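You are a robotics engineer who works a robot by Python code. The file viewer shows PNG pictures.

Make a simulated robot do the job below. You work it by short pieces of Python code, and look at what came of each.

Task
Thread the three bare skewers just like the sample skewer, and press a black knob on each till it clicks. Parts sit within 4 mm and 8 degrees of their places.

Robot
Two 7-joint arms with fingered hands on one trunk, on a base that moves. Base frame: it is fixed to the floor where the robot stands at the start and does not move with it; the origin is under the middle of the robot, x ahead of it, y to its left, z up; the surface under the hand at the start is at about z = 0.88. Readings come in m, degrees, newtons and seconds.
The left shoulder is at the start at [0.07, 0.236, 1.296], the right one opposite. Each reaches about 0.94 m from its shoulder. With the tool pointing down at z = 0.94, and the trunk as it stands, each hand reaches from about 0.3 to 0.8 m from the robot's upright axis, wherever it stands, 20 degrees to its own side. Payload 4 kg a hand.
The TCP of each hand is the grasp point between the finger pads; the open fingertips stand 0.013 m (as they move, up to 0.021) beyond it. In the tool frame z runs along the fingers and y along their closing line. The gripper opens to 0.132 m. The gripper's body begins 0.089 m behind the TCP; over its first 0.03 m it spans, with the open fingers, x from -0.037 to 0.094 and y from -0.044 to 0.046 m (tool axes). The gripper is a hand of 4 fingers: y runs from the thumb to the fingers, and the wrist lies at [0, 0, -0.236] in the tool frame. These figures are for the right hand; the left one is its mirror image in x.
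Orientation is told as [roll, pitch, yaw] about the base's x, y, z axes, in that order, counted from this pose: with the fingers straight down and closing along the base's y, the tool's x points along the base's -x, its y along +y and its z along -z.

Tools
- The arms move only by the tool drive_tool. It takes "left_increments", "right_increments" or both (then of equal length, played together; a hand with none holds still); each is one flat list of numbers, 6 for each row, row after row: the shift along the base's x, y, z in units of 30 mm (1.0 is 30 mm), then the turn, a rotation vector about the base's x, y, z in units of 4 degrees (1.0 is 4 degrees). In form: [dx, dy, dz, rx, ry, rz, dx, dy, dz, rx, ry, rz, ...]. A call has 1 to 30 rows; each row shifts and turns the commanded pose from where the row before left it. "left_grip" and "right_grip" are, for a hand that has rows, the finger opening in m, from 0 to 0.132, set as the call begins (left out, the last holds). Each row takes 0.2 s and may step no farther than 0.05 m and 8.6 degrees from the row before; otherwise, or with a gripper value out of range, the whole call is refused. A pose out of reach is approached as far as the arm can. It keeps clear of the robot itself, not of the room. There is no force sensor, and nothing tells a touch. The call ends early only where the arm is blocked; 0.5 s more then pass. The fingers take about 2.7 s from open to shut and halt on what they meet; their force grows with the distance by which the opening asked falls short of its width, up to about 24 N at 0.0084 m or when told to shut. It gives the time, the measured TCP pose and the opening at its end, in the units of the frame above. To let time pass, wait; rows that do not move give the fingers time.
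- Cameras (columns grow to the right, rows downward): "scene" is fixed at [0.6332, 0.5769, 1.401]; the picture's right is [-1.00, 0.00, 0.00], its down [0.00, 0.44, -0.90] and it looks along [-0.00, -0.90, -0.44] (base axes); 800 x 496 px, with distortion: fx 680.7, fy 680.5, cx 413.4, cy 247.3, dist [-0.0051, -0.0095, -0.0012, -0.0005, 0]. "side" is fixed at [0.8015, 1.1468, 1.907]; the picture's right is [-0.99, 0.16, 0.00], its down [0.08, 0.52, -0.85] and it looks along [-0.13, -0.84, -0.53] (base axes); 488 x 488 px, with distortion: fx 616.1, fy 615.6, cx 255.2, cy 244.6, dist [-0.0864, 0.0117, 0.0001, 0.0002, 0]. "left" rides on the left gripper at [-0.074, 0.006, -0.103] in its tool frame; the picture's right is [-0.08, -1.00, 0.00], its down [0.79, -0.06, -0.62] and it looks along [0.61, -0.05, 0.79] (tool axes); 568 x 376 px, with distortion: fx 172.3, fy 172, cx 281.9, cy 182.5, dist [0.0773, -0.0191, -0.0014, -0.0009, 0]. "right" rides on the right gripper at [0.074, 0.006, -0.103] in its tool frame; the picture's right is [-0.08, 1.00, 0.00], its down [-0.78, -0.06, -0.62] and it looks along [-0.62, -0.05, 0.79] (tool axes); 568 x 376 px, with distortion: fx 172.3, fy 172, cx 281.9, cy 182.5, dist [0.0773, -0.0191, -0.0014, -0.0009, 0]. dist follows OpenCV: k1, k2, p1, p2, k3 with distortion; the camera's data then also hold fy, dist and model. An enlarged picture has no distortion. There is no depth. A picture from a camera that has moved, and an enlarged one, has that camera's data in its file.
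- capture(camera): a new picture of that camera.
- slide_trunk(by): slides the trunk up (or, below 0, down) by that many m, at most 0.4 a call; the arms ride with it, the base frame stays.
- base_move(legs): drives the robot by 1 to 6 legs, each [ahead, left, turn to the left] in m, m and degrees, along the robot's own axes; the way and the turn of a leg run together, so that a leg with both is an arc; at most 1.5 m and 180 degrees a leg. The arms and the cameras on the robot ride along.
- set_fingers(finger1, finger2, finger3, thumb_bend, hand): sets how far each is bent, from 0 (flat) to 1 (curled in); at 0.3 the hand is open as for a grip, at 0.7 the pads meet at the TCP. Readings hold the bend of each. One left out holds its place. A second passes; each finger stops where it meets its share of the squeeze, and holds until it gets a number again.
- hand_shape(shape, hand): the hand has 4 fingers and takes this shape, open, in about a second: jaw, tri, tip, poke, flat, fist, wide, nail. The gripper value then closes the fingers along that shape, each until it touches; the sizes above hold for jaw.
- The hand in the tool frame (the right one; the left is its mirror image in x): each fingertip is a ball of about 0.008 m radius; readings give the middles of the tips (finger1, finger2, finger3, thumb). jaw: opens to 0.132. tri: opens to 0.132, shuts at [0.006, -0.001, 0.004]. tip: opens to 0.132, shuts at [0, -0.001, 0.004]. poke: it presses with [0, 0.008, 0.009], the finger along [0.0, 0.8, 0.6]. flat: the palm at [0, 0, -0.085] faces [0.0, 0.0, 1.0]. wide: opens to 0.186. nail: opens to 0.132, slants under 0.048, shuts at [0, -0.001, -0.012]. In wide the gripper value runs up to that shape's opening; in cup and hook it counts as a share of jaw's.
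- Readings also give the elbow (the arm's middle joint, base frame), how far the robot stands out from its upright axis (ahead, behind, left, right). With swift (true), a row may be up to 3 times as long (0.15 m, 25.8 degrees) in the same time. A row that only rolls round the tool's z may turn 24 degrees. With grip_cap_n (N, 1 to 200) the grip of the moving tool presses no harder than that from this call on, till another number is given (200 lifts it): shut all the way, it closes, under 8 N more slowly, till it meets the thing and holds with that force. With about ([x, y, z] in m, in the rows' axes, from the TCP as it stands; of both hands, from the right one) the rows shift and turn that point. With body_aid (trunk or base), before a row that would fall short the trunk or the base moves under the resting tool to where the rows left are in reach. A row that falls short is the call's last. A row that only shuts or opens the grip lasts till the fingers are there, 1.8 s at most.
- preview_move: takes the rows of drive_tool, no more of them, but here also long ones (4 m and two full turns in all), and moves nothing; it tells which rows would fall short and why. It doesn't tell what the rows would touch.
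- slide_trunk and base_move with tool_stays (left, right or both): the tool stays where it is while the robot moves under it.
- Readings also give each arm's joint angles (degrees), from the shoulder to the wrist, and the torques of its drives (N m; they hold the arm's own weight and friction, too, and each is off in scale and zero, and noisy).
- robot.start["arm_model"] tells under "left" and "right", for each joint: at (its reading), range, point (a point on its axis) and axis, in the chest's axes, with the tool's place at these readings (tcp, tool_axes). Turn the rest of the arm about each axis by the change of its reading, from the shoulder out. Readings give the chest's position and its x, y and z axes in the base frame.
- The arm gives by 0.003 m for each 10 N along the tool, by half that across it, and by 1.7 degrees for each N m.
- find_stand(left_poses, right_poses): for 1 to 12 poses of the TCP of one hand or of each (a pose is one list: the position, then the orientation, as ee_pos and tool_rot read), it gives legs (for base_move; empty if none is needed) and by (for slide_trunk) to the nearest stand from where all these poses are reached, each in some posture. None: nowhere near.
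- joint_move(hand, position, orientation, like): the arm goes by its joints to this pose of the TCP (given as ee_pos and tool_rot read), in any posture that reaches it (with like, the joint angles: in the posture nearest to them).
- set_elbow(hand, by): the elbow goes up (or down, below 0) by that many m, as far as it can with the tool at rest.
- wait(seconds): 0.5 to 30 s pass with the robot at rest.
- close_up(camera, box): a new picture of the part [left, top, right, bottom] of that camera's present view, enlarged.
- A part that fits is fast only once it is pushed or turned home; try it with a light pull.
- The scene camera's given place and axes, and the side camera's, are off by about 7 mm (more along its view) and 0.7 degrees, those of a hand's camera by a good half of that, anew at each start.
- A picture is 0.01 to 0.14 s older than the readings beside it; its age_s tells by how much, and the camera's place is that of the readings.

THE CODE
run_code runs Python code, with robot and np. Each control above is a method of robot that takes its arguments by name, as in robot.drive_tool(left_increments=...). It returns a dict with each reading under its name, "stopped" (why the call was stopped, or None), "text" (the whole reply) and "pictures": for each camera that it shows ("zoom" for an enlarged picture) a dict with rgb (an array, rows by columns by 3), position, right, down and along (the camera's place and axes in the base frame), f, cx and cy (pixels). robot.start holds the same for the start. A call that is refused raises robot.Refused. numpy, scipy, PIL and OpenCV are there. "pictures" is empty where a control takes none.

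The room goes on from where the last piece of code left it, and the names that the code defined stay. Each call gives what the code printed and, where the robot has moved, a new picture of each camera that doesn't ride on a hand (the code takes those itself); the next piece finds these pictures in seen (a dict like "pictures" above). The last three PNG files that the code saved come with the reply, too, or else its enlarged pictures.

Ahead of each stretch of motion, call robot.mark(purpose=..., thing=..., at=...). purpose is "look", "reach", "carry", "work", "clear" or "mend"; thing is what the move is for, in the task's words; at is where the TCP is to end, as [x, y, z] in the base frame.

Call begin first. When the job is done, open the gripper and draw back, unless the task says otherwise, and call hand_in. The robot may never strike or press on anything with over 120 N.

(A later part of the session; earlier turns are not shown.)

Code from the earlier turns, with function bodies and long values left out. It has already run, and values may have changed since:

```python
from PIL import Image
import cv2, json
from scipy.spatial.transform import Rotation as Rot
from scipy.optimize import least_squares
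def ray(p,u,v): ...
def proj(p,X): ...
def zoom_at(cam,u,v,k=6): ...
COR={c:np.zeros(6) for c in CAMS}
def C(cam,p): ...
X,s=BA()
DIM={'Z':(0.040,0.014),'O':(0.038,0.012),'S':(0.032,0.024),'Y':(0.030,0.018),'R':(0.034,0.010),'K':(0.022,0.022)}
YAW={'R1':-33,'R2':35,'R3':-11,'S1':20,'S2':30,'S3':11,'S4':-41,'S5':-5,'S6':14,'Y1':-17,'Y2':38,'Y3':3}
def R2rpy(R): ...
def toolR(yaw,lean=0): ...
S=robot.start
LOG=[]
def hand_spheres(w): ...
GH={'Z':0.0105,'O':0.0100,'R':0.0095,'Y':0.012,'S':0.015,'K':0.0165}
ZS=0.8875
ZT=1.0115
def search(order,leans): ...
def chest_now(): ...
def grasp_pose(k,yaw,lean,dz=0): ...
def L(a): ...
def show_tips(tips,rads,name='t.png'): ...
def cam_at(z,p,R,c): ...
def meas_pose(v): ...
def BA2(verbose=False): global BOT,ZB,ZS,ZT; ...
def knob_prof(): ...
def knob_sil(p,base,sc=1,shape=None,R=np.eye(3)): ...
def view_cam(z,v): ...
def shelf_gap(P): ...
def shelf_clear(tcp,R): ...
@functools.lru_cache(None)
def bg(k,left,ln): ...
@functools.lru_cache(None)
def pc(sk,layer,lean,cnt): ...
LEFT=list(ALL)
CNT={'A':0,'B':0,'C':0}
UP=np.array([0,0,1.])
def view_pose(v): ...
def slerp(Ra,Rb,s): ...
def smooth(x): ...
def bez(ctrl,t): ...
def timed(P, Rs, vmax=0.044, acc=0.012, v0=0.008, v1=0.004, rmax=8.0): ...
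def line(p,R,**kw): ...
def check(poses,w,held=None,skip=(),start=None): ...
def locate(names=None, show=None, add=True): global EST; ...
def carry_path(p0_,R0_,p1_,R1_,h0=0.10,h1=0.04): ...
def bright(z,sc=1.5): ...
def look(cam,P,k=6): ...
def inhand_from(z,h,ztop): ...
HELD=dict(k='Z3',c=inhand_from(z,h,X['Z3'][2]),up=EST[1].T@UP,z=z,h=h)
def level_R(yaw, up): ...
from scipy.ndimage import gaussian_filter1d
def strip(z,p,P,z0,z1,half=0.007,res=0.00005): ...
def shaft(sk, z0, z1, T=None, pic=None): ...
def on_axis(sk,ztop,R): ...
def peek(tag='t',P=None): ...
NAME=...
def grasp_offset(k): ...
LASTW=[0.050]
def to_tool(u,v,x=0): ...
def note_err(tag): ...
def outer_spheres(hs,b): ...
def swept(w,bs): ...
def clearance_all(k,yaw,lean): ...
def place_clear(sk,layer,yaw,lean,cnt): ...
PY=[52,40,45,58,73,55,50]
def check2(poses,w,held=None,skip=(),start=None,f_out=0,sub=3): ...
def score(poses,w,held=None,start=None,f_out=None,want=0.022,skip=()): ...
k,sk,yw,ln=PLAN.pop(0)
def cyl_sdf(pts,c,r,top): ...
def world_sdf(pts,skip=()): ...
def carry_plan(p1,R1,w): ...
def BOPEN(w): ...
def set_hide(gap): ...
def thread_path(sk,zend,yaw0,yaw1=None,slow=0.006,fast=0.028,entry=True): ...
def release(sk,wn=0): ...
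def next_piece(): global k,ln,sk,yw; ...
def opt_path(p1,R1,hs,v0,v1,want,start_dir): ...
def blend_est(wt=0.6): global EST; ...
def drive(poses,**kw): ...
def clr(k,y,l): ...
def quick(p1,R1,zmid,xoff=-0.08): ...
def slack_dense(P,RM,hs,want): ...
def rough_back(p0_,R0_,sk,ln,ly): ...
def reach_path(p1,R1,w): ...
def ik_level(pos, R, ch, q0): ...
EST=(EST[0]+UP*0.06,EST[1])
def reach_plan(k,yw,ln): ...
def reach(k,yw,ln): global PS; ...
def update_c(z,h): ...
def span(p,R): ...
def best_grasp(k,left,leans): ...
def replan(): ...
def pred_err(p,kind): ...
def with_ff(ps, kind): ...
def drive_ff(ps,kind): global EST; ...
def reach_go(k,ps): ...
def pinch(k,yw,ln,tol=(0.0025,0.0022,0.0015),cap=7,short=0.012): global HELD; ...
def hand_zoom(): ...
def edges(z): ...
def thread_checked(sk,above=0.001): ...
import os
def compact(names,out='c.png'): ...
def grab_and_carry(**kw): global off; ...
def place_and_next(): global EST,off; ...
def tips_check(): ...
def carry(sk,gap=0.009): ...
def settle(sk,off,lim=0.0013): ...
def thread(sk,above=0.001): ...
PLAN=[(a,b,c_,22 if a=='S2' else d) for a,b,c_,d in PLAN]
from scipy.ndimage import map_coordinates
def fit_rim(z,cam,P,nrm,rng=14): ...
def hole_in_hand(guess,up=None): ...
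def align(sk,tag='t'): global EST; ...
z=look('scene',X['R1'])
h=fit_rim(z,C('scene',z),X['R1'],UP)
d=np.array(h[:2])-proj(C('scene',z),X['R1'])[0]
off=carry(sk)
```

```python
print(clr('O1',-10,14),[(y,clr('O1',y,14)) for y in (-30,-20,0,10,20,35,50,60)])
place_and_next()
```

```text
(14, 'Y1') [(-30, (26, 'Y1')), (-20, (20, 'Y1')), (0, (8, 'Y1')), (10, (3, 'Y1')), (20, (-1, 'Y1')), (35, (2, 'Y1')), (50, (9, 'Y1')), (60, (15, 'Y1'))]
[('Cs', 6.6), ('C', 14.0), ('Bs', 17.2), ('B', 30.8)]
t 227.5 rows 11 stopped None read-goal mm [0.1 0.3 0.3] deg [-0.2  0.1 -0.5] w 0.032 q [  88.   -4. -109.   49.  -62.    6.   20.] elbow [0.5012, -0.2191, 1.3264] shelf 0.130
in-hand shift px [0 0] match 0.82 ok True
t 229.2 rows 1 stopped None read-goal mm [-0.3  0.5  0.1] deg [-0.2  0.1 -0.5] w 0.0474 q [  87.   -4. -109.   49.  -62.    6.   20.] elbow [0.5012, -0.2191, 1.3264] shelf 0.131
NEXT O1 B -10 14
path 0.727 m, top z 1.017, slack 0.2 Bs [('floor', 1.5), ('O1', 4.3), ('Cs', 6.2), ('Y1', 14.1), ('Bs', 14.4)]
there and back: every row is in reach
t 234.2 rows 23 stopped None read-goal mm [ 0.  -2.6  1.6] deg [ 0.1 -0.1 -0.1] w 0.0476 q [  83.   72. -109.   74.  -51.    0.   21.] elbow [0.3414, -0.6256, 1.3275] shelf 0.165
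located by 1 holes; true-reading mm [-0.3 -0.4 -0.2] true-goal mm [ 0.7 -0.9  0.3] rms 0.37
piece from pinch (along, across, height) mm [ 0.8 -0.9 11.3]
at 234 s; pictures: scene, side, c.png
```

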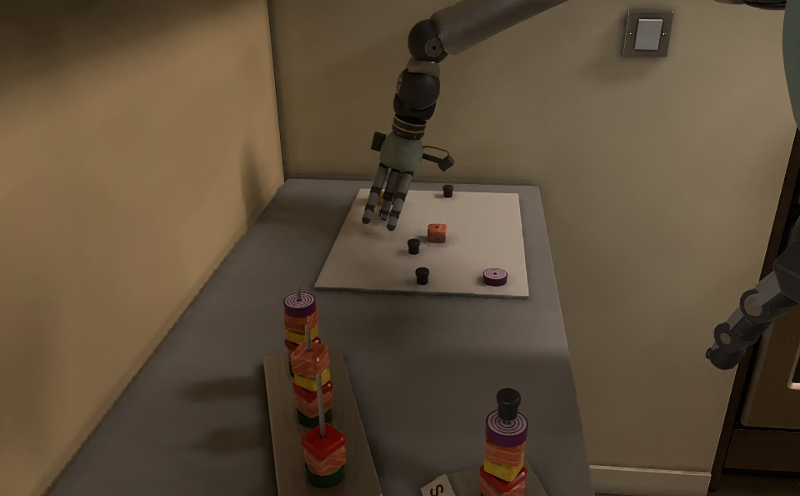

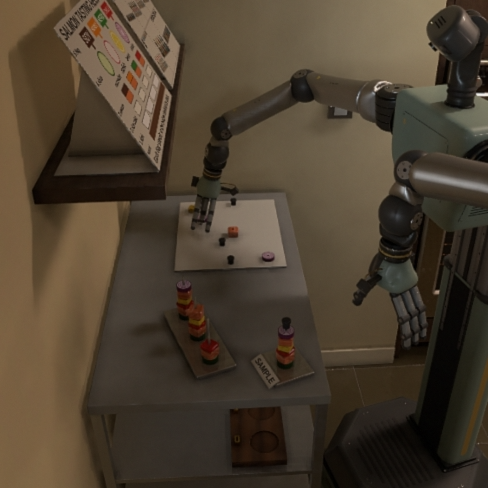

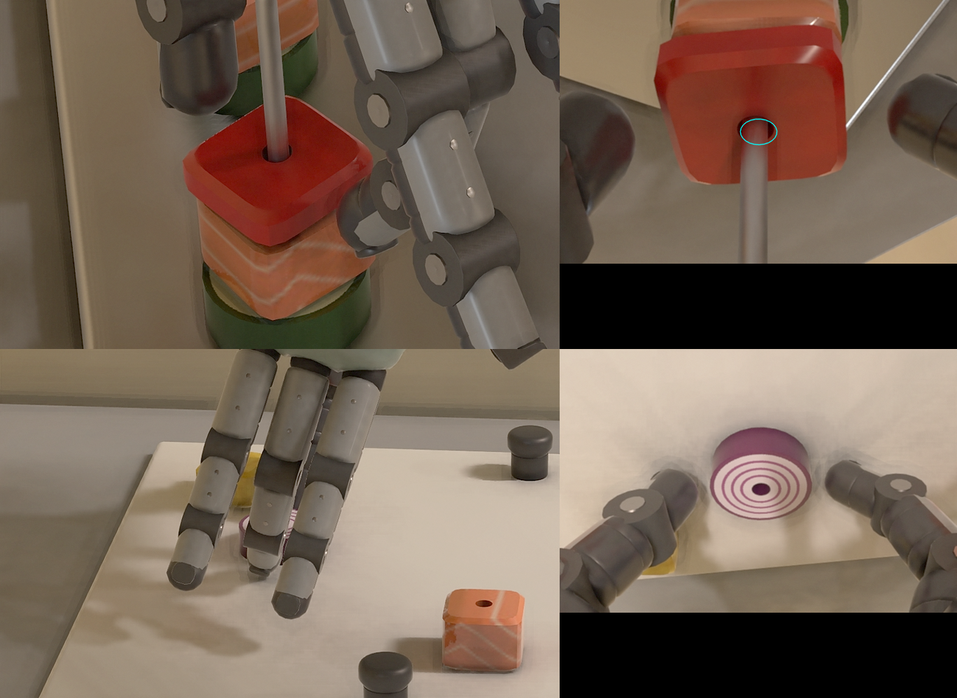

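```python
def pinch(k,yw,ln,tol=(0.0025,0.0022,0.0015),cap=7,short=0.012):
    global HELD
    note_err('pick'); g=grasp_offset(k)
    if abs(g[0])>tol[0] or abs(g[1])>tol[1] or g[2]-GH[k[0]]>tol[2]:
        pg,Rg=grasp_pose(k,yw,ln); drive([(pg,Rg)])
    r=drive([EST]*6,grip=DIM[k[0]][0]-short,cap=cap); LASTW[0]=0.0
    LEFT.remove(k)
    c0=EST[1].T@(X[k]-EST[0])
    if k[0]=='K': HELD=dict(k=k,up=EST[1].T@UP,c=c0); return
    z,h=hole_in_hand(c0)
    HELD=dict(k=k,c=inhand_from(z,h,X[k][2]),up=EST[1].T@UP,dyaw=YAW.get(k,yw)-R2rpy(EST[1])[2])
    print('in hand',(HELD['c']*1000).round(1),'shifted by',((HELD['c']-c0)*1000).round(1),'rim',h[2],r['right_bend'])
    peek('t0')
def grab_and_carry(**kw):
    global off
    pinch(k,yw,ln,**kw); d=DIM[k[0]][0]-S['right_grip_width']
    if not(0.0005<d<0.0065) or S['right_bend'][0]<0.04: print('CHECK GRIP',d); return
    off=carry(sk); compact(['t'])
grab_and_carry()
```

```text
arm error pick [-1.1 -2.1 -1.8]
t 236.1 rows 6 stopped None read-goal mm [-0.2 -0.4  0.3] deg [-0. -0. -0.] w 0.0357 q [  83.   72. -110.   74.  -51.    0.   21.] elbow [0.3414, -0.6256, 1.3275] shelf 0.166
in hand [ 0.2 -1.4  3.2] shifted by [-0.5 -1.   0.1] rim 0.556 [0.23, 0.61, 0.2, 0.59]
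path 0.637 m, top z 1.073, slack 1.0 floor [('floor', 0.0), ('B', 9.0), ('Y1', 14.7), ('shelf', 29.2), ('K1', 38.0)]
t 240.8 rows 21 stopped None read-goal mm [-2.   2.9 -0.3] deg [0.2 0.1 0.1] w 0.0349 q [  97.   13. -105.   67.  -66.   10.    9.] elbow [0.5163, -0.3226, 1.3853] shelf 0.053
tips [[0.0227, 0.0897, -0.0025], [0.0001, 0.0241, 0.0058], [-0.0233, 0.0947, -0.0056], [-0.0001, -0.0288, 0.0038]] [0.15, 0.6, 0.08, 0.59]
shafts ['A', 'B'] rim quality 0.603 0.666 moved in hand px [ 0.9 -1.7] true-reading [ 0.59 -0.34 -0.25] dc [0.09 0.12 0.23] res [-0.1  0.1  0.  -0.1  0.   0.2]
hole - tip mm [-1.77  0.09 20.68]
arm error hoverB [-2.4  0.3 -2.5]
at 241 s; pictures: scene, side, c.png
```

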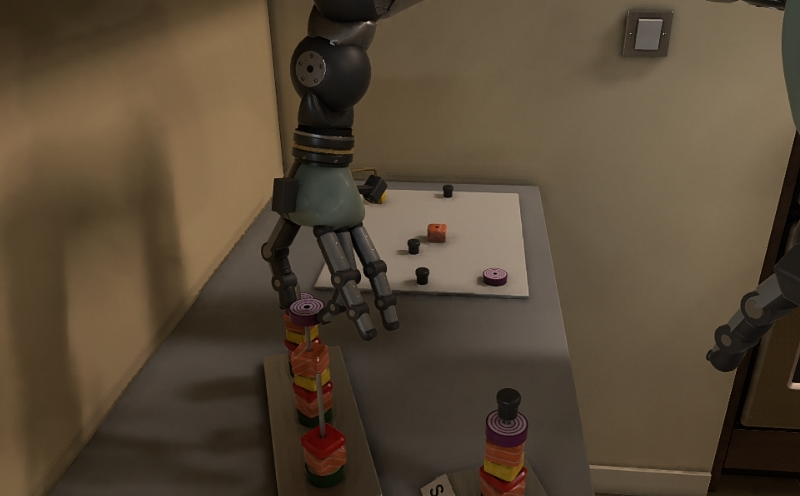

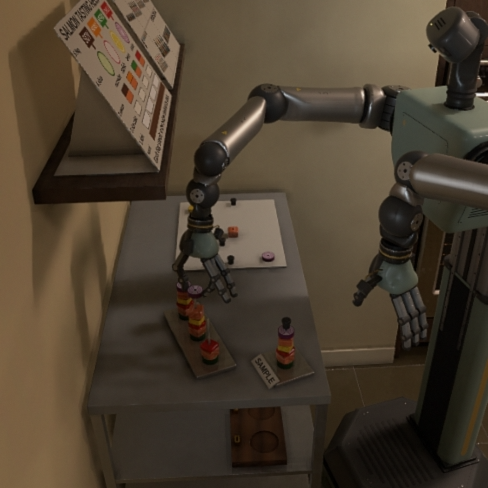

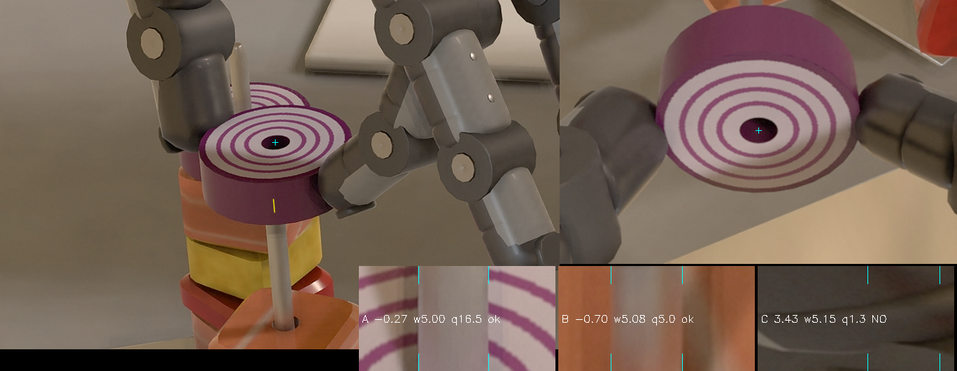

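```python
PLAN[0]=('Y1','C',-17,17); print(place_clear('C',3,58,17,dict(A=6,B=6,C=3)),span(*grasp_pose('Y1',-17,17)))
place_and_next()
```

```text
{'A': 102, 'B': 16, 'C': 17} 0.5833225542579897
[('Bs', 6.7), ('B', 15.7), ('C', 29.4), ('As', 35.5)]
t 242.7 rows 8 stopped None read-goal mm [-0.8 -0.2 -1.8] deg [-0.4  0.  -0. ] w 0.035 q [  93.   12. -107.   64.  -63.    8.    8.] elbow [0.5169, -0.3185, 1.3634] shelf 0.071
in-hand shift px [0 1] match 0.91 ok True
t 244.2 rows 1 stopped None read-goal mm [-0.6 -0.3 -1.6] deg [-0.4  0.  -0. ] w 0.046 q [  93.   12. -107.   64.  -63.    8.    8.] elbow [0.5169, -0.3185, 1.3634] shelf 0.071
NEXT Y1 C -17 17
path 0.694 m, top z 1.054, slack 0.4 low [('Bs', 3.4), ('floor', 3.5), ('Y1', 7.8), ('B', 18.9), ('A', 19.8)]
there and back: every row is in reach
t 249.7 rows 22 stopped None read-goal mm [-0.7 -1.1 -0.3] deg [-0.2 -0.  -0.3] w 0.0466 q [  81.   70. -109.   61.  -47.    4.   22.] elbow [0.3587, -0.612, 1.3231] shelf 0.162
located by 1 holes; true-reading mm [ 0.2 -0.3  0.7] true-goal mm [-0.9  0.8 -1. ] rms 0.55
piece from pinch (along, across, height) mm [-0.5  1.1 12. ]
at 250 s; pictures: scene, side, c.png
```

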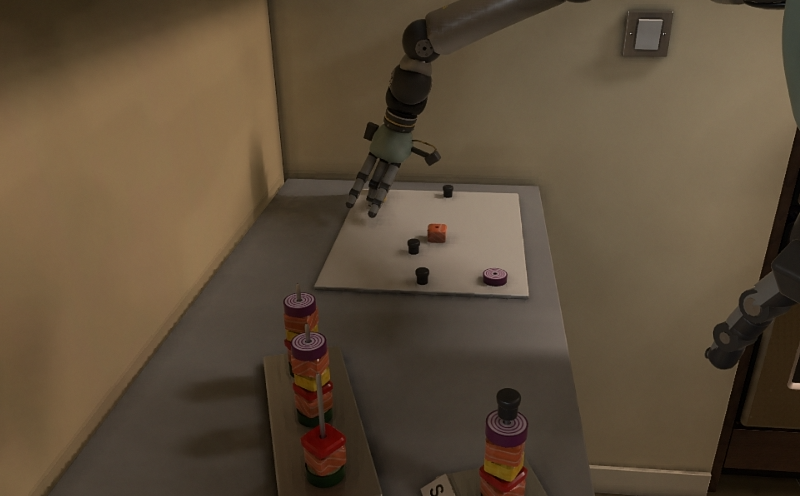

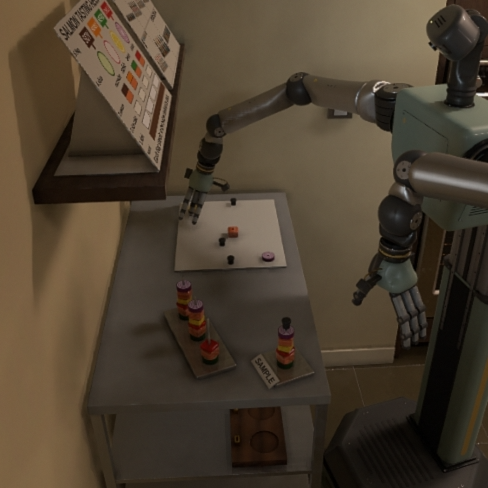

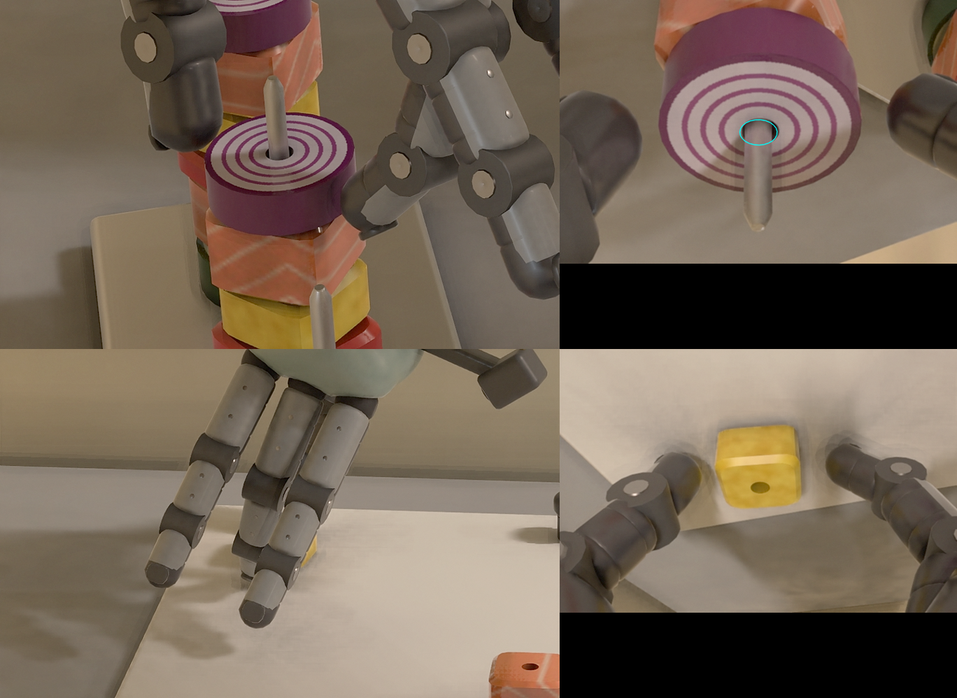

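```python
grab_and_carry()
```

```text
arm error pick [-2.5 -0.7 -3. ]
t 251.1 rows 6 stopped None read-goal mm [-0.5  0.2 -0.1] deg [-0.  0. -0.] w 0.0267 q [  81.   70. -109.   61.  -47.    4.   22.] elbow [0.3587, -0.612, 1.3231] shelf 0.162
in hand [-2.9 -0.4 -1.4] shifted by [-0.2  1.3  0. ] rim 0.35 [0.09, 0.62, 0.12, 0.62]
path 0.777 m, top z 1.076, slack 1.0 floor [('floor', -4.3), ('C', 9.0), ('K1', 38.0), ('K2', 38.0), ('K3', 38.0)]
t 256.8 rows 24 stopped None read-goal mm [0.7 0.1 0.9] deg [ 0.  -0.1  0.1] w 0.0265 q [  96.    5. -104.   64.  -63.    8.   12.] elbow [0.5115, -0.2705, 1.3827] shelf 0.086
tips [[0.0224, 0.0948, -0.0046], [0.0002, 0.0217, 0.0052], [-0.0225, 0.0893, -0.0021], [-0.0003, -0.0231, 0.0037]] [0.09, 0.62, 0.13, 0.62]
shafts ['B', 'C'] rim quality 0.452 0.409 moved in hand px [-2.9  0.7] true-reading [0.18 0.67 0.04] dc [-0.12 -0.38  0.05] res [ 0.1  0.   0.3 -0.  -0.1 -0.2]
hole - tip mm [-0.11 -0.06 26.86]
arm error hoverC [-1.5  0.3 -2.6]
at 257 s; pictures: scene, side, c.png
```

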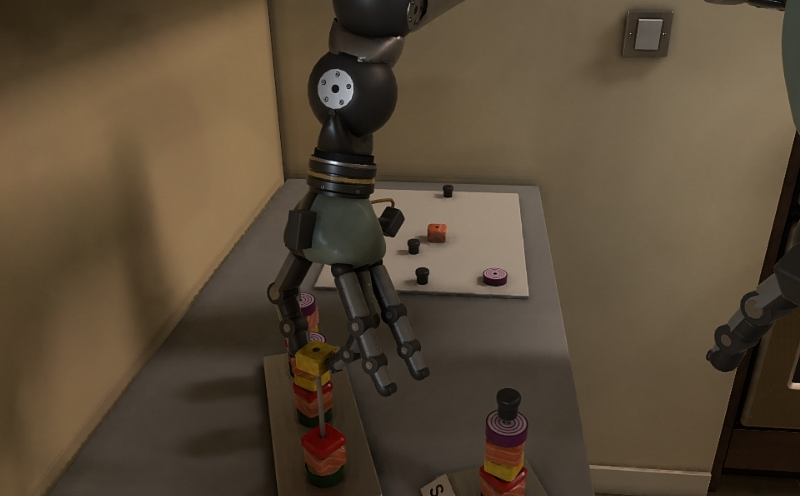

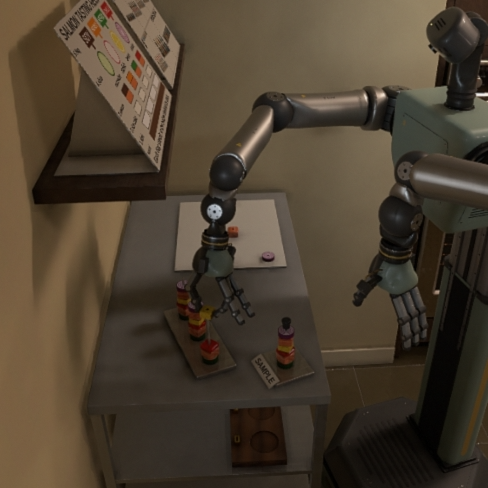

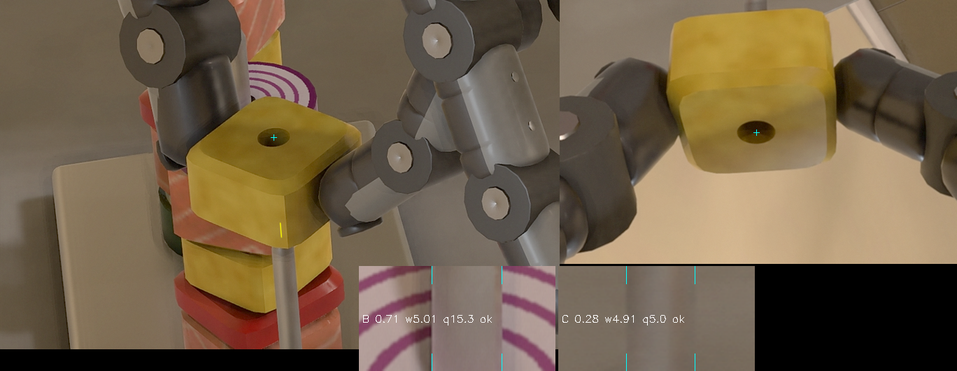

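```python
PLAN[0]=('S5','C',85,16); print(clr('S5',85,16),clr('S5',-5,16),place_clear('C',4,73,16,dict(A=6,B=6,C=4)))
place_and_next()
```

```text
(33, 'K2') (9, 'K2') {'A': 92, 'B': 35, 'C': 18}
[('Cs', 5.3), ('C', 12.3), ('Bs', 19.5), ('B', 32.9)]
t 259.3 rows 11 stopped None read-goal mm [-0.2 -0.6 -0.5] deg [-0.1  0.1  0.1] w 0.0265 q [  88.    3. -108.   59.  -57.    5.    9.] elbow [0.5128, -0.2594, 1.331] shelf 0.125
in-hand shift px [0 0] match 0.82 ok True
t 261.0 rows 1 stopped None read-goal mm [-0.2 -0.8 -0.2] deg [-0.1  0.  -0.2] w 0.0412 q [  88.    3. -108.   59.  -57.    5.    9.] elbow [0.5128, -0.2594, 1.331] shelf 0.125
NEXT S5 C 85 16
path 0.617 m, top z 1.023, slack 0.0 low [('S5', 4.3), ('Cs', 5.8), ('floor', 8.0), ('Bs', 16.4), ('C', 17.6)]
there and back: every row is in reach
t 266.0 rows 20 stopped None read-goal mm [-1.4  1.  -0.2] deg [ 0.   0.3 -0. ] w 0.0411 q [  91.   76. -118.   88.  -56.   16.  -64.] elbow [0.3229, -0.6352, 1.3369] shelf 0.182
located by 1 holes; true-reading mm [-1.  -0.3 -0.8] true-goal mm [-1.2  1.  -0.9] rms 0.93
piece from pinch (along, across, height) mm [-1.2 -0.9 16.6]
at 266 s; pictures: scene, side, c.png
```

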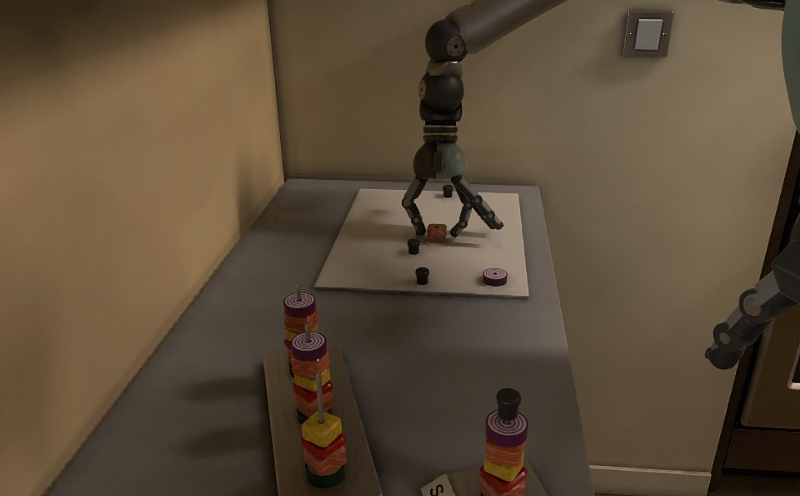

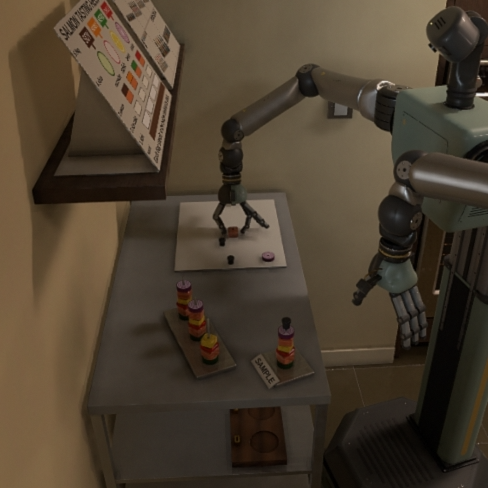

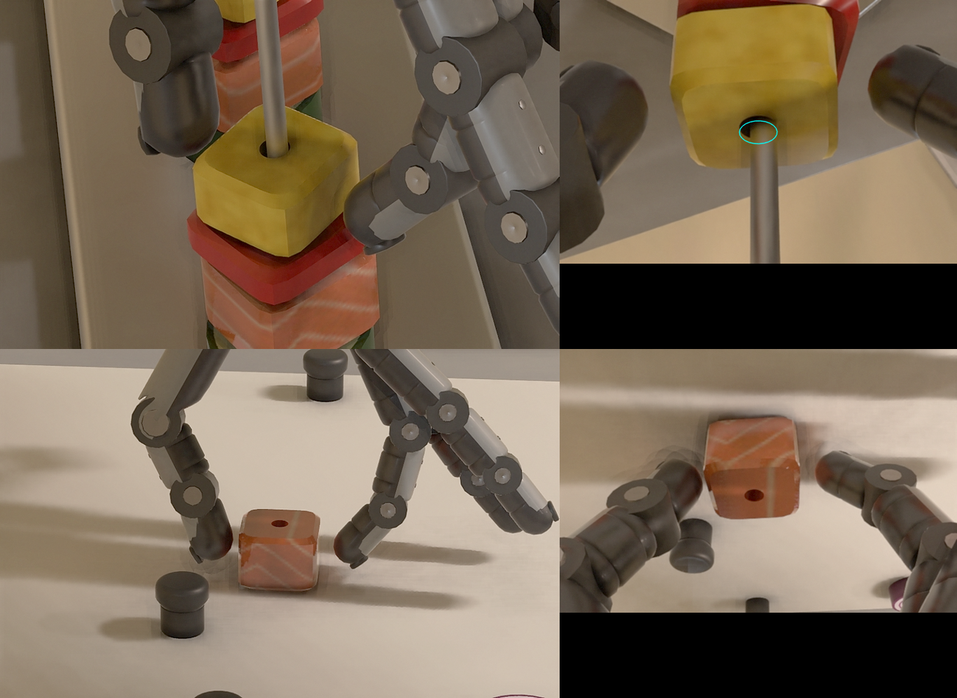

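```python
grab_and_carry()
```

```text
arm error pick [-3.  -0.1 -3.1]
t 268.0 rows 6 stopped None read-goal mm [0.4 0.4 0.1] deg [0.  0.  0.1] w 0.0293 q [  91.   76. -118.   88.  -56.   16.  -64.] elbow [0.3229, -0.6352, 1.3369] shelf 0.182
in hand [-2.2 -0.1 -3. ] shifted by [-1.1  2.3  0.3] rim 0.373 [0.2, 0.61, 0.16, 0.61]
path 0.622 m, top z 1.080, slack 0.7 low [('floor', -0.2), ('C', 9.0), ('K2', 22.8), ('shelf', 37.8), ('K1', 38.0)]
t 273.1 rows 20 stopped None read-goal mm [ 0.8 -0.5  0.1] deg [0.2 0.2 0.3] w 0.0292 q [  97.    3. -106.   57.  -64.   16.   -6.] elbow [0.5119, -0.2574, 1.3852] shelf 0.067
tips [[0.022, 0.0812, 0.0034], [0.0007, 0.022, 0.0046], [-0.0227, 0.0836, 0.0014], [0.0, -0.0234, 0.0028]] [0.23, 0.62, 0.18, 0.61]
shafts ['B', 'C'] rim quality 0.433 0.352 moved in hand px [-1.5  0.2] true-reading [0.14 0.26 0.46] dc [ 0.27 -0.13 -0.39] res [ 0.3 -0.1 -0.6  0.3 -0.8  0.5]
hole - tip mm [-0.49 -1.2  33.37]
arm error hoverC [-1.6 -0.5 -2.5]
at 273 s; pictures: scene, side, c.png
```

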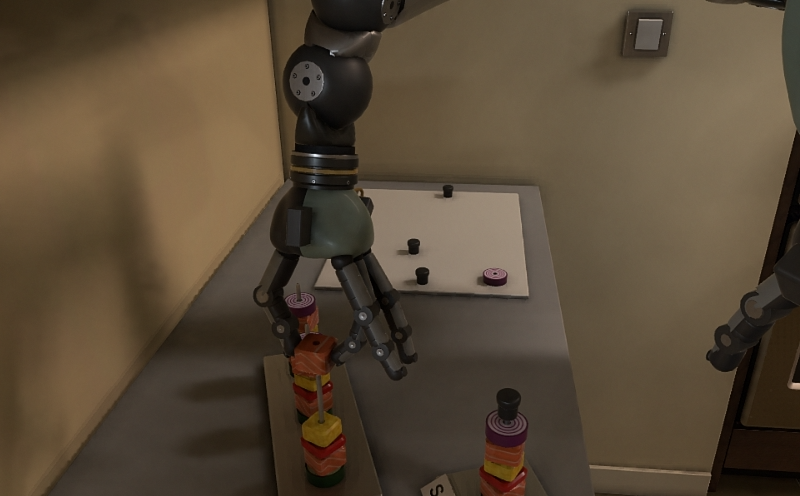

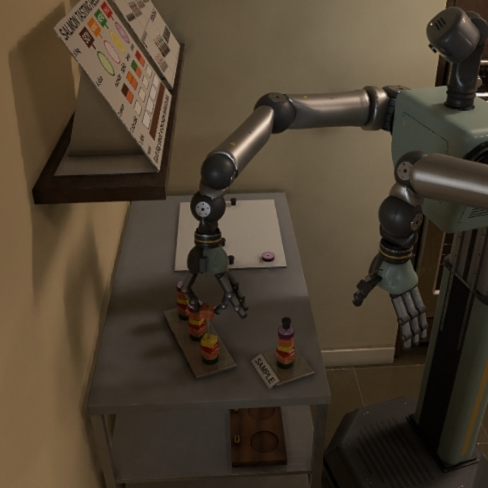

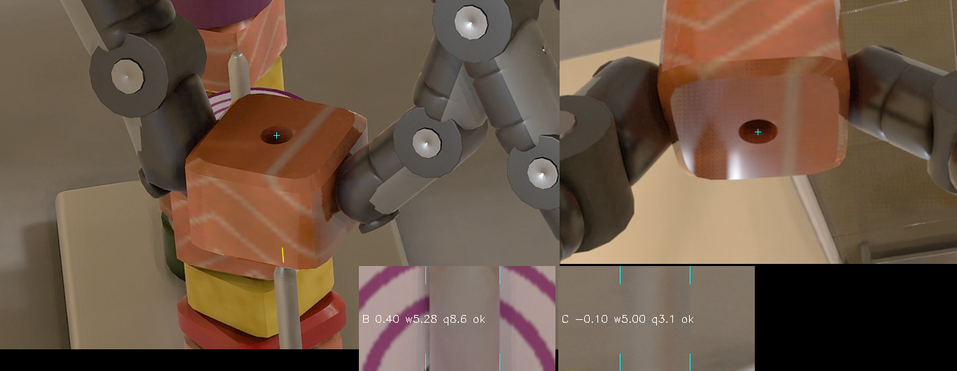

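```python
PLAN[0]=('O3','C',50,14); print(clr('O3',50,14))
place_and_next()
```

```text
(68, 'K3')
[('Cs', 10.4), ('C', 13.7), ('K1', 38.0), ('K2', 38.0)]
t 275.6 rows 10 stopped None read-goal mm [ 0.7  0.  -0.7] deg [-0.1 -0.2 -0.2] w 0.0291 q [  90.    1. -108.   54.  -59.   13.   -8.] elbow [0.5085, -0.2497, 1.3456] shelf 0.098
in-hand shift px [0 0] match 0.80 ok True
t 277.3 rows 1 stopped None read-goal mm [ 0.7 -0.1 -0.6] deg [-0.1 -0.2 -0.2] w 0.0476 q [  90.    1. -108.   54.  -59.   13.   -8.] elbow [0.5085, -0.2497, 1.3456] shelf 0.099
NEXT O3 C 50 14
path 0.500 m, top z 1.029, slack 0.2 B [('floor', 1.5), ('O3', 4.3), ('Cs', 7.5), ('B', 17.2), ('Bs', 19.1)]
there and back: every row is in reach
t 282.0 rows 18 stopped None read-goal mm [ 0.2 -0.2  1.1] deg [ 0.2 -0.1 -0.2] w 0.0478 q [  85.   78. -116.  124.  -49.  -17.   -4.] elbow [0.3155, -0.6352, 1.3295] shelf 0.276
located by 1 holes; true-reading mm [-0.3  0.2 -0.1] true-goal mm [0.7 0.3 0.6] rms 0.26
piece from pinch (along, across, height) mm [ 0.3 -0.7 11.6]
at 282 s; pictures: scene, side, c.png
```

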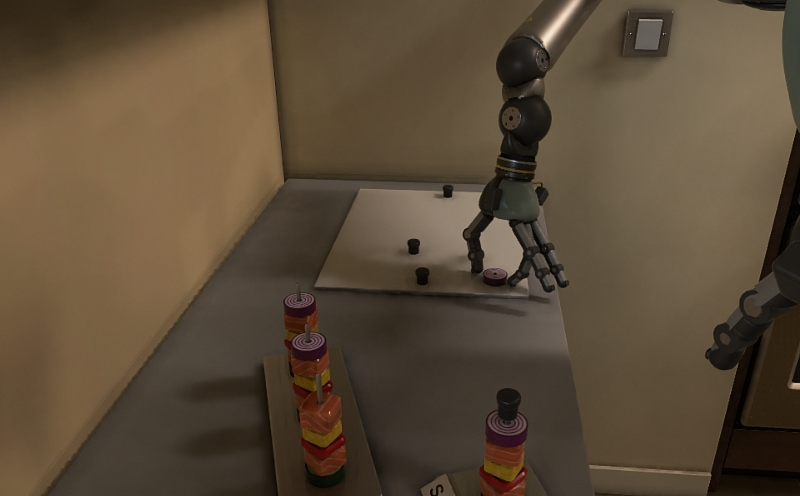

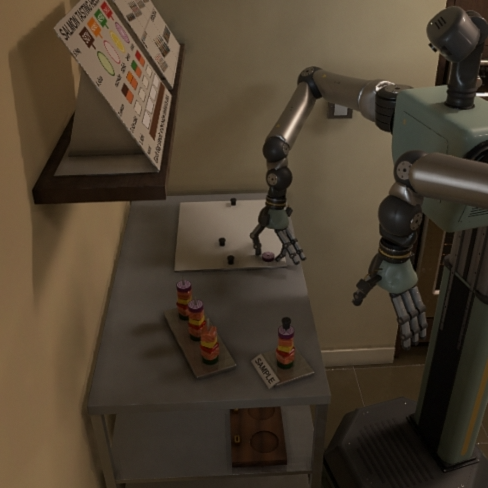

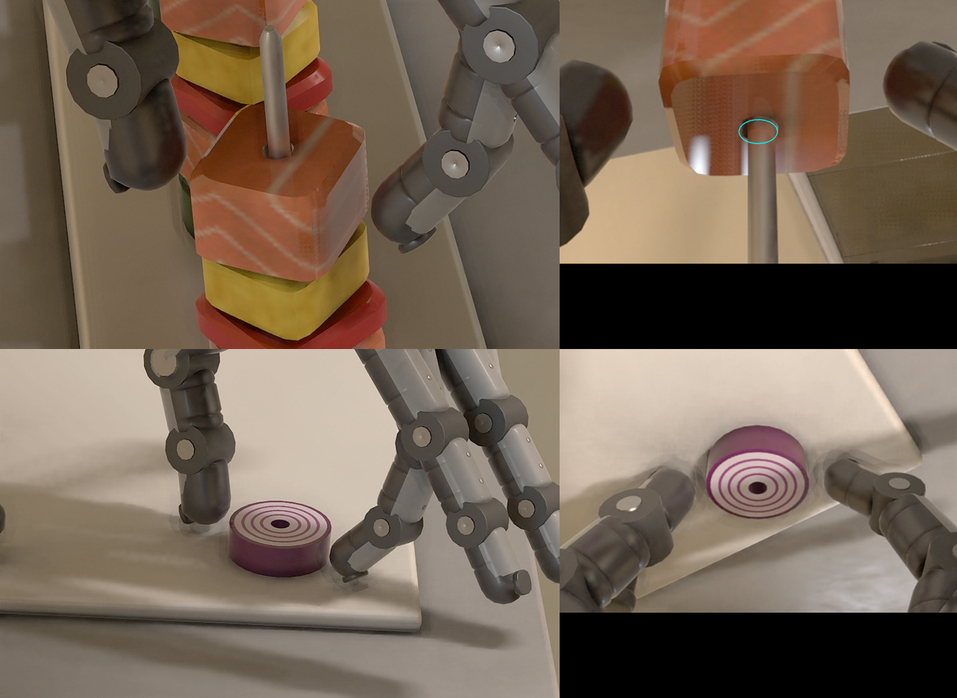

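```python
grab_and_carry()
```

```text
arm error pick [-1.5 -0.5 -1.8]
t 283.7 rows 6 stopped None read-goal mm [0.6 0.1 0.5] deg [ 0.  -0.1  0.1] w 0.0339 q [  85.   78. -116.  124.  -50.  -17.   -4.] elbow [0.3155, -0.6352, 1.3295] shelf 0.277
in hand [-0.1 -1.4  3.6] shifted by [-0.7 -0.5  0.2] rim 0.522 [0.15, 0.61, 0.15, 0.59]
path 0.512 m, top z 1.070, slack 1.0 floor [('floor', -0.0), ('C', 9.0), ('K1', 38.0), ('K2', 38.0), ('K3', 38.0)]
t 288.4 rows 18 stopped None read-goal mm [-1.5 -0.9 -0.3] deg [ 0.  -0.1 -0.1] w 0.0328 q [  97.    1. -105.   59.  -66.   10.   14.] elbow [0.5077, -0.2508, 1.3877] shelf 0.083
tips [[0.0223, 0.0896, -0.0032], [0.0004, 0.0229, 0.0052], [-0.0231, 0.0887, -0.0021], [-0.0001, -0.0272, 0.0039]] [0.15, 0.61, 0.15, 0.6]
shafts ['B', 'C'] rim quality 0.612 0.639 moved in hand px [ 0.1 -1.3] true-reading [ 0.81  0.4  -0.05] dc [0.18 0.04 0.04] res [ 0.1  0.  -0.2 -0.  -0.7  0.4]
hole - tip mm [-0.96 -1.09 21.52]
arm error hoverC [-2.1 -0.9 -1.9]
at 288 s; pictures: scene, side, c.png
```

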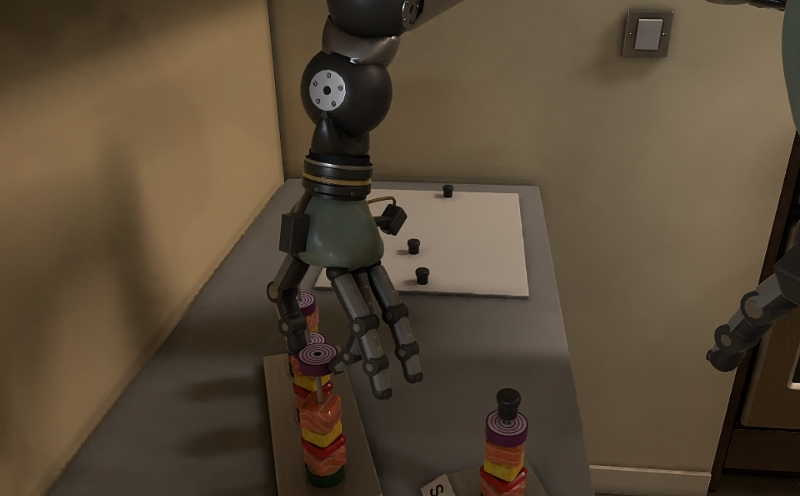

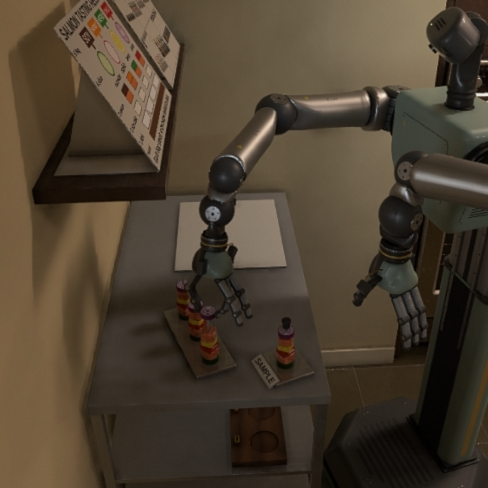

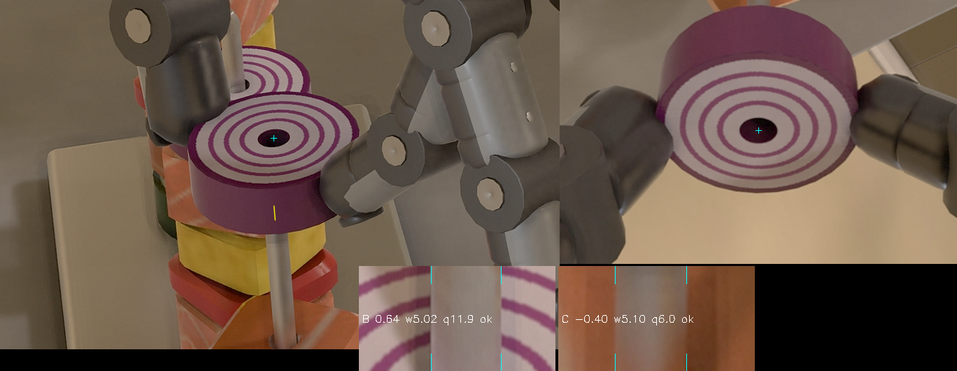

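```python
PY[6]=50; GH['K']=0.0172
PLAN=[('K3','A',50,17),('K2','B',50,12),('K1','C',10,12)]
print([clr(a,c_,d) for a,b,c_,d in PLAN],[round(shelf_clear(np.r_[X[b][:2],ZT+0.029+0.021],toolR(50,d)),3) for a,b,c_,d in PLAN])
PR=np.array([(0.0082,0.0),(0.009,0.0008),(0.009,0.013),(0.011,0.015),(0.011,0.019),(0.0098,0.0213),(0.008,0.022)])
_t=np.linspace(0,2*np.pi,120,endpoint=False)
KS=np.array([[r*np.cos(a),r*np.sin(a),z] for (r1,z1),(r2,z2) in zip(PR[:-1],PR[1:]) for r,z in zip(np.linspace(r1,r2,max(2,int((z2-z1)/0.0005))),np.linspace(z1,z2,max(2,int((z2-z1)/0.0005)))) for a in _t])
from scipy.spatial import cKDTree
def knob_edges(z,cam,base,Rk,rng):
    # outline points of the knob model, each with the dark-to-bright edge found along its normal
    shape=z['rgb'].shape[:2]; m=knob_sil(cam,base,1,shape,Rk); cs,_=cv2.findContours((m>127).astype(np.uint8),cv2.RETR_EXTERNAL,cv2.CHAIN_APPROX_NONE)
    c=max(cs,key=len)[:,0].astype(float); tg=np.roll(c,-4,0)-np.roll(c,4,0); n=np.c_[tg[:,1],-tg[:,0]]; n/=np.linalg.norm(n,axis=1,keepdims=True); n*=np.sign(((c-c.mean(0))*n).sum(1).mean())
    c,n=c[::4],n[::4]; uv=proj(cam,KS@Rk.T+base); i=cKDTree(uv).query(c+n*0.7)[1]; c=uv[i]
    mx=cv2.GaussianBlur(z['rgb'].astype(np.float32).max(2),(0,0),0.8); s_=np.arange(-rng,rng+0.01,0.25); q=c[:,None]+s_[None,:,None]*n[:,None]
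    v=map_coordinates(mx,[q[...,1],q[...,0]],order=1,mode='nearest'); g=gaussian_filter1d(np.log(v+10),3,axis=1,order=1)*4; j=g.argmax(1); gm=g.max(1)
    g2=gaussian_filter1d(v,3,axis=1,order=1); j=np.array([max(0,a-5)+np.argmax(g2[r,max(0,a-5):a+6]) for r,a in enumerate(j)])
    ok=(gm>0.10)&(j>2)&(j<len(s_)-3)
    return KS[i][ok],(c+s_[j][:,None]*n)[ok],n[ok]
def tiltR(up):
    a=np.cross(UP,up); s_=np.linalg.norm(a); return np.eye(3) if s_<1e-9 else Rot.from_rotvec(a/s_*np.arctan2(s_,up[2])).as_matrix()
def fit_knob(top,held,sk=None,tag='t',tilt_sd=0.03,pos_sd=0.0008):
    # held: top is in the tool frame, else in the base frame; returns the top's middle and the axis in the base frame
    global EST
    pic=robot.capture(camera='right')['pictures']['right']; p,R=meas_pose(dict(S=LOG[-1],obs=[],pic=pic)); EST=(p,R); SH=[]; T=[]
    if sk:
        for j in 'ABC':
            if CNT[j]==7: continue
            s_=shaft(j,ZS+0.102+0.003,ZT-0.005 if j!=sk else ZT-HELD['hide'],T,pic) if (j!=sk or HELD['hide']<0.016) else None
            if s_: SH.append(s_)
    def unpack(x):
        pp=p+x[:3]; Rr=Rot.from_rotvec(x[3:6]).as_matrix()@R
        Tp=(pp+Rr@top if held else top)+x[6:9]; up=Rot.from_rotvec([x[9],x[10],0]).as_matrix()@(Rr@HELD['up'] if held else UP)
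        return pp,Rr,Tp,up
    x=np.zeros(11); pp,Rr,Tp,up=unpack(x)
    zh=zoom_at('right',*proj(cam_at(pic,pp,Rr,COR['right']),Tp-0.012*up)[0]); zs=look('scene',Tp-0.012*up); ps=C('scene',zs)
    for rng in (14,7,4):
        pp,Rr,Tp,up=unpack(x); Rk=tiltR(up); E1=knob_edges(zh,cam_at(zh,pp,Rr,COR['right']),Tp-0.022*up,Rk,rng); E2=knob_edges(zs,ps,Tp-0.022*up,Rk,rng*0.7+1)
        def f(x):
            pp,Rr,Tp,up=unpack(x); Rk=tiltR(up); b=Tp-0.022*up
            r=[x[:6]/([0.0006]*3+[0.0012]*3),x[6:9]/[pos_sd,pos_sd,pos_sd if held else 0.0001],x[9:]/tilt_sd]
            for j,z,u,v in SH:
                pc_=cam_at(z,pp,Rr,COR['right']); nrm=np.cross(ray(pc_,u,v),UP); nrm/=np.linalg.norm(nrm); r.append([(X[j]-pc_['position'])@nrm/(0.0001 if j==sk else 0.0002)])
            for (P3,uv,n),cam in ((E1,cam_at(zh,pp,Rr,COR['right'])),(E2,ps)):
                if len(P3): e=((proj(cam,P3@Rk.T+b)-uv)*n).sum(1); r.append(np.sign(e)*np.sqrt(np.log1p((e/1.2)**2))*0.6)
            return np.concatenate(r)
        x=least_squares(f,x,x_scale=[1e-3]*9+[0.02]*2).x
    pp,Rr,Tp,up=unpack(x); EST=(pp,Rr); ims=[]
    for z,cam,E in ((zs,ps,E2),(zh,cam_at(zh,pp,Rr,COR['right']),E1)):
        im=bright(z,1); m=knob_sil(cam,Tp-0.022*up,1,im.shape[:2],tiltR(up)); cs,_=cv2.findContours((m>127).astype(np.uint8),cv2.RETR_EXTERNAL,cv2.CHAIN_APPROX_NONE)
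        for q in max(cs,key=len)[::5,0]: im[min(q[1],im.shape[0]-1),q[0]]=(0,255,255)
        for q in E[1].round().astype(int):
            if 0<=q[1]<im.shape[0] and 0<=q[0]<im.shape[1]: im[q[1],q[0]]=(255,255,0)
        ims.append(im)
    Image.fromarray(np.hstack([ims[0][60:436,200:600],ims[1][:376,84:484]])).resize((1200,564),Image.BICUBIC).save(tag+'.png')
    print('shafts',[s_[0] for s_ in SH],'edges',len(E1[0]),len(E2[0]),'true-reading',(x[:3]*1000).round(2),'knob shift',(x[6:9]*1000).round(2),'tilt deg',np.degrees(up[:2]).round(1))
    return Tp,up
_reach_go=reach_go
def reach_go(k,ps):
    if k[0]!='K': return _reach_go(k,ps)
    robot.mark(purpose='reach',thing=NAME['K'],at=L(ps[-1][0])); drive_ff(ps,'pick')
    X[k],_=fit_knob(X[k],False,tilt_sd=1e-4); print('knob from pinch (along, across, height) mm',(grasp_offset(k)*1000).round(1))
off=settle(sk,off,0.0018); EST=(EST[0]-0.25*np.r_[off[:2],0],EST[1])
if thread_checked(sk):
    next_piece()
    for n_ in ('t2','t1','c'):
        if os.path.exists(n_+'.png'): os.remove(n_+'.png')
```

```text
[(56, 'K2'), (30, 'K3'), (43, 'K2')] [0.011, 0.026, 0.057]
[('Cs', 6.8), ('C', 15.7), ('Bs', 35.3), ('K1', 38.0)]
t 290.3 rows 8 stopped None read-goal mm [-1.2  0.2 -0.3] deg [-0.2  0.1 -0.1] w 0.0328 q [  93.    0. -107.   56.  -63.    8.   13.] elbow [0.5069, -0.2438, 1.3583] shelf 0.098
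in-hand shift px [0 0] match 0.93 ok True
t 292.0 rows 1 stopped None read-goal mm [-1.1 -0.2 -0.1] deg [-0.1 -0.  -0.1] w 0.0455 q [  93.    0. -107.   56.  -63.    8.   13.] elbow [0.5081, -0.2447, 1.3597] shelf 0.098
NEXT K3 A 50 17
path 0.451 m, top z 1.037, slack 0.2 B [('Cs', 3.6), ('floor', 7.7), ('K3', 11.8), ('B', 17.2), ('C', 19.0)]
there and back: every row is in reach
t 296.6 rows 17 stopped None read-goal mm [ 0.5  1.2 -0.4] deg [-0.1 -0.   0.2] w 0.0456 q [  86.   67. -111.  106.  -49.   -7.   -7.] elbow [0.3717, -0.6062, 1.3305] shelf 0.202
shafts [] edges 95 76 true-reading [ 0.32  0.39 -0.16] knob shift [-0.12 -0.27 -0.01] tilt deg [0. 0.]
knob from pinch (along, across, height) mm [-0.8 -1.5 17. ]
at 297 s; pictures: scene, side, t3.png, t.png
```

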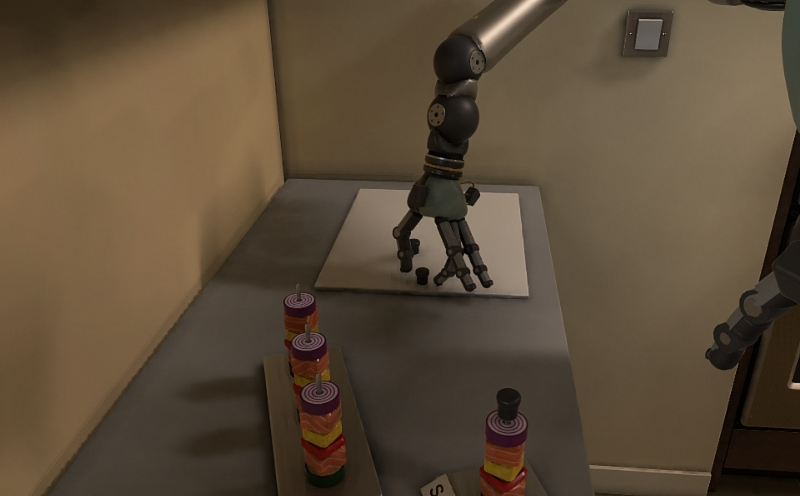

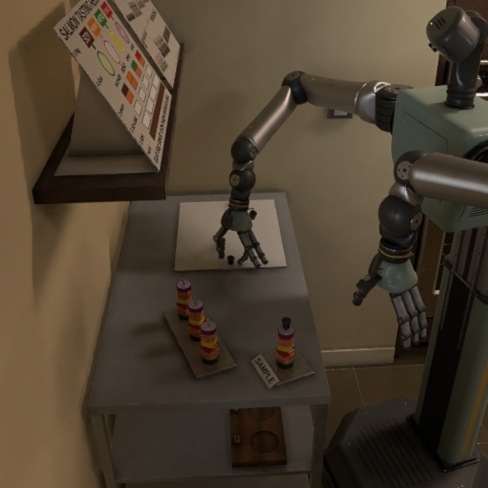

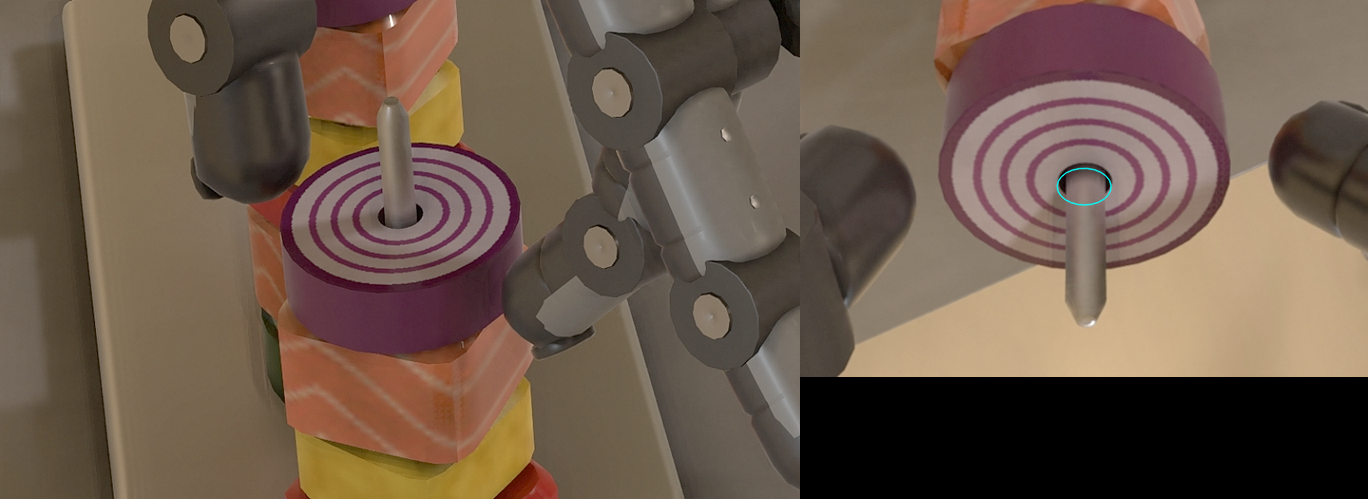

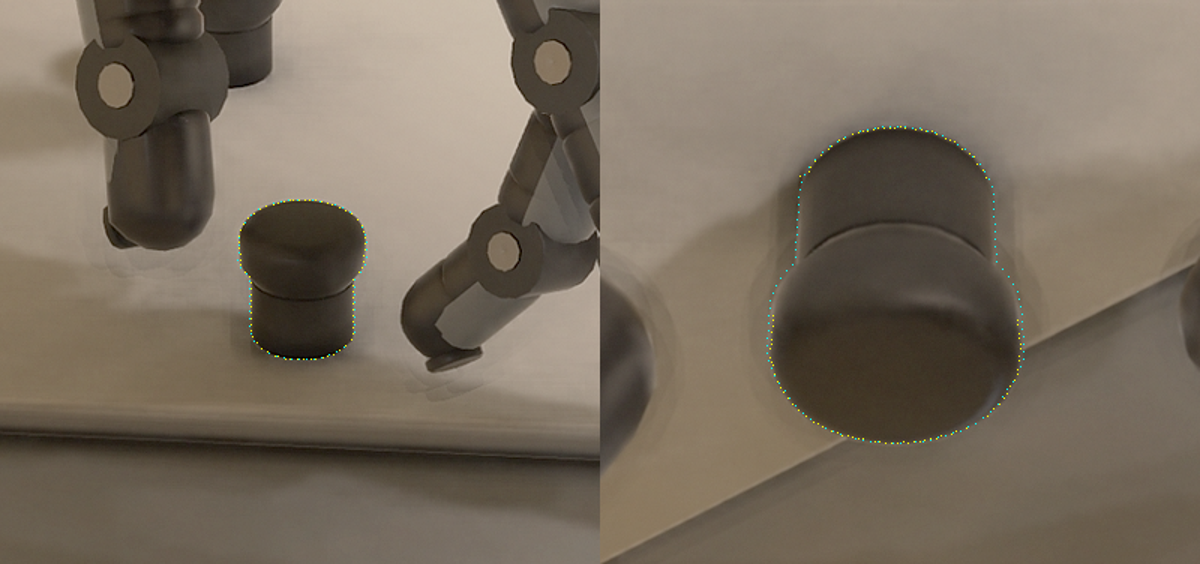

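```python
def pinch_knob(cap=14):
    global HELD
    note_err('pick'); g=grasp_offset(k); y=EST[1][:,1]; x=np.cross(y,UP)
    d=0.8*((g[0]-0.0002)*y+g[1]*x) if np.hypot(*g[:2])>0.0007 else np.zeros(3)
    if g[2]-GH['K']>0.0008: d=d-UP*(g[2]-GH['K'])
    r=drive([(EST[0]+d,EST[1])]*8,grip=0.006,cap=cap); LASTW[0]=0.0; LEFT.remove(k); print(r['right_fingertips'],r['right_bend'])
    Tp,up=fit_knob(X[k],False,tilt_sd=0.08,pos_sd=0.002)
    HELD=dict(k=k,c=EST[1].T@(Tp-EST[0]),up=EST[1].T@up); print('in hand',(HELD['c']*1000).round(1))
pinch_knob(); os.remove('t3.png')
```

```text
arm error pick [-1.7  0.7 -2.4]
t 298.3 rows 8 stopped None read-goal mm [-0.6  0.1 -0.1] deg [ 0.1 -0.   0. ] w 0.0186 q [  85.   68. -111.  106.  -49.   -7.   -8.] elbow [0.3701, -0.6097, 1.3297] shelf 0.203
[[0.023, 0.0844, -0.0005], [-0.0004, 0.0153, 0.0043], [-0.023, 0.0847, -0.0003], [-0.0002, -0.018, 0.0029]] [0.19, 0.66, 0.19, 0.64]
shafts [] edges 82 54 true-reading [-0.22 -2.48 -2.53] knob shift [ 0.33 -2.5   0.21] tilt deg [ 7.  -1.7]
in hand [-2.9 -1.8 -3.5]
at 298 s; pictures: scene, side, t.png
```

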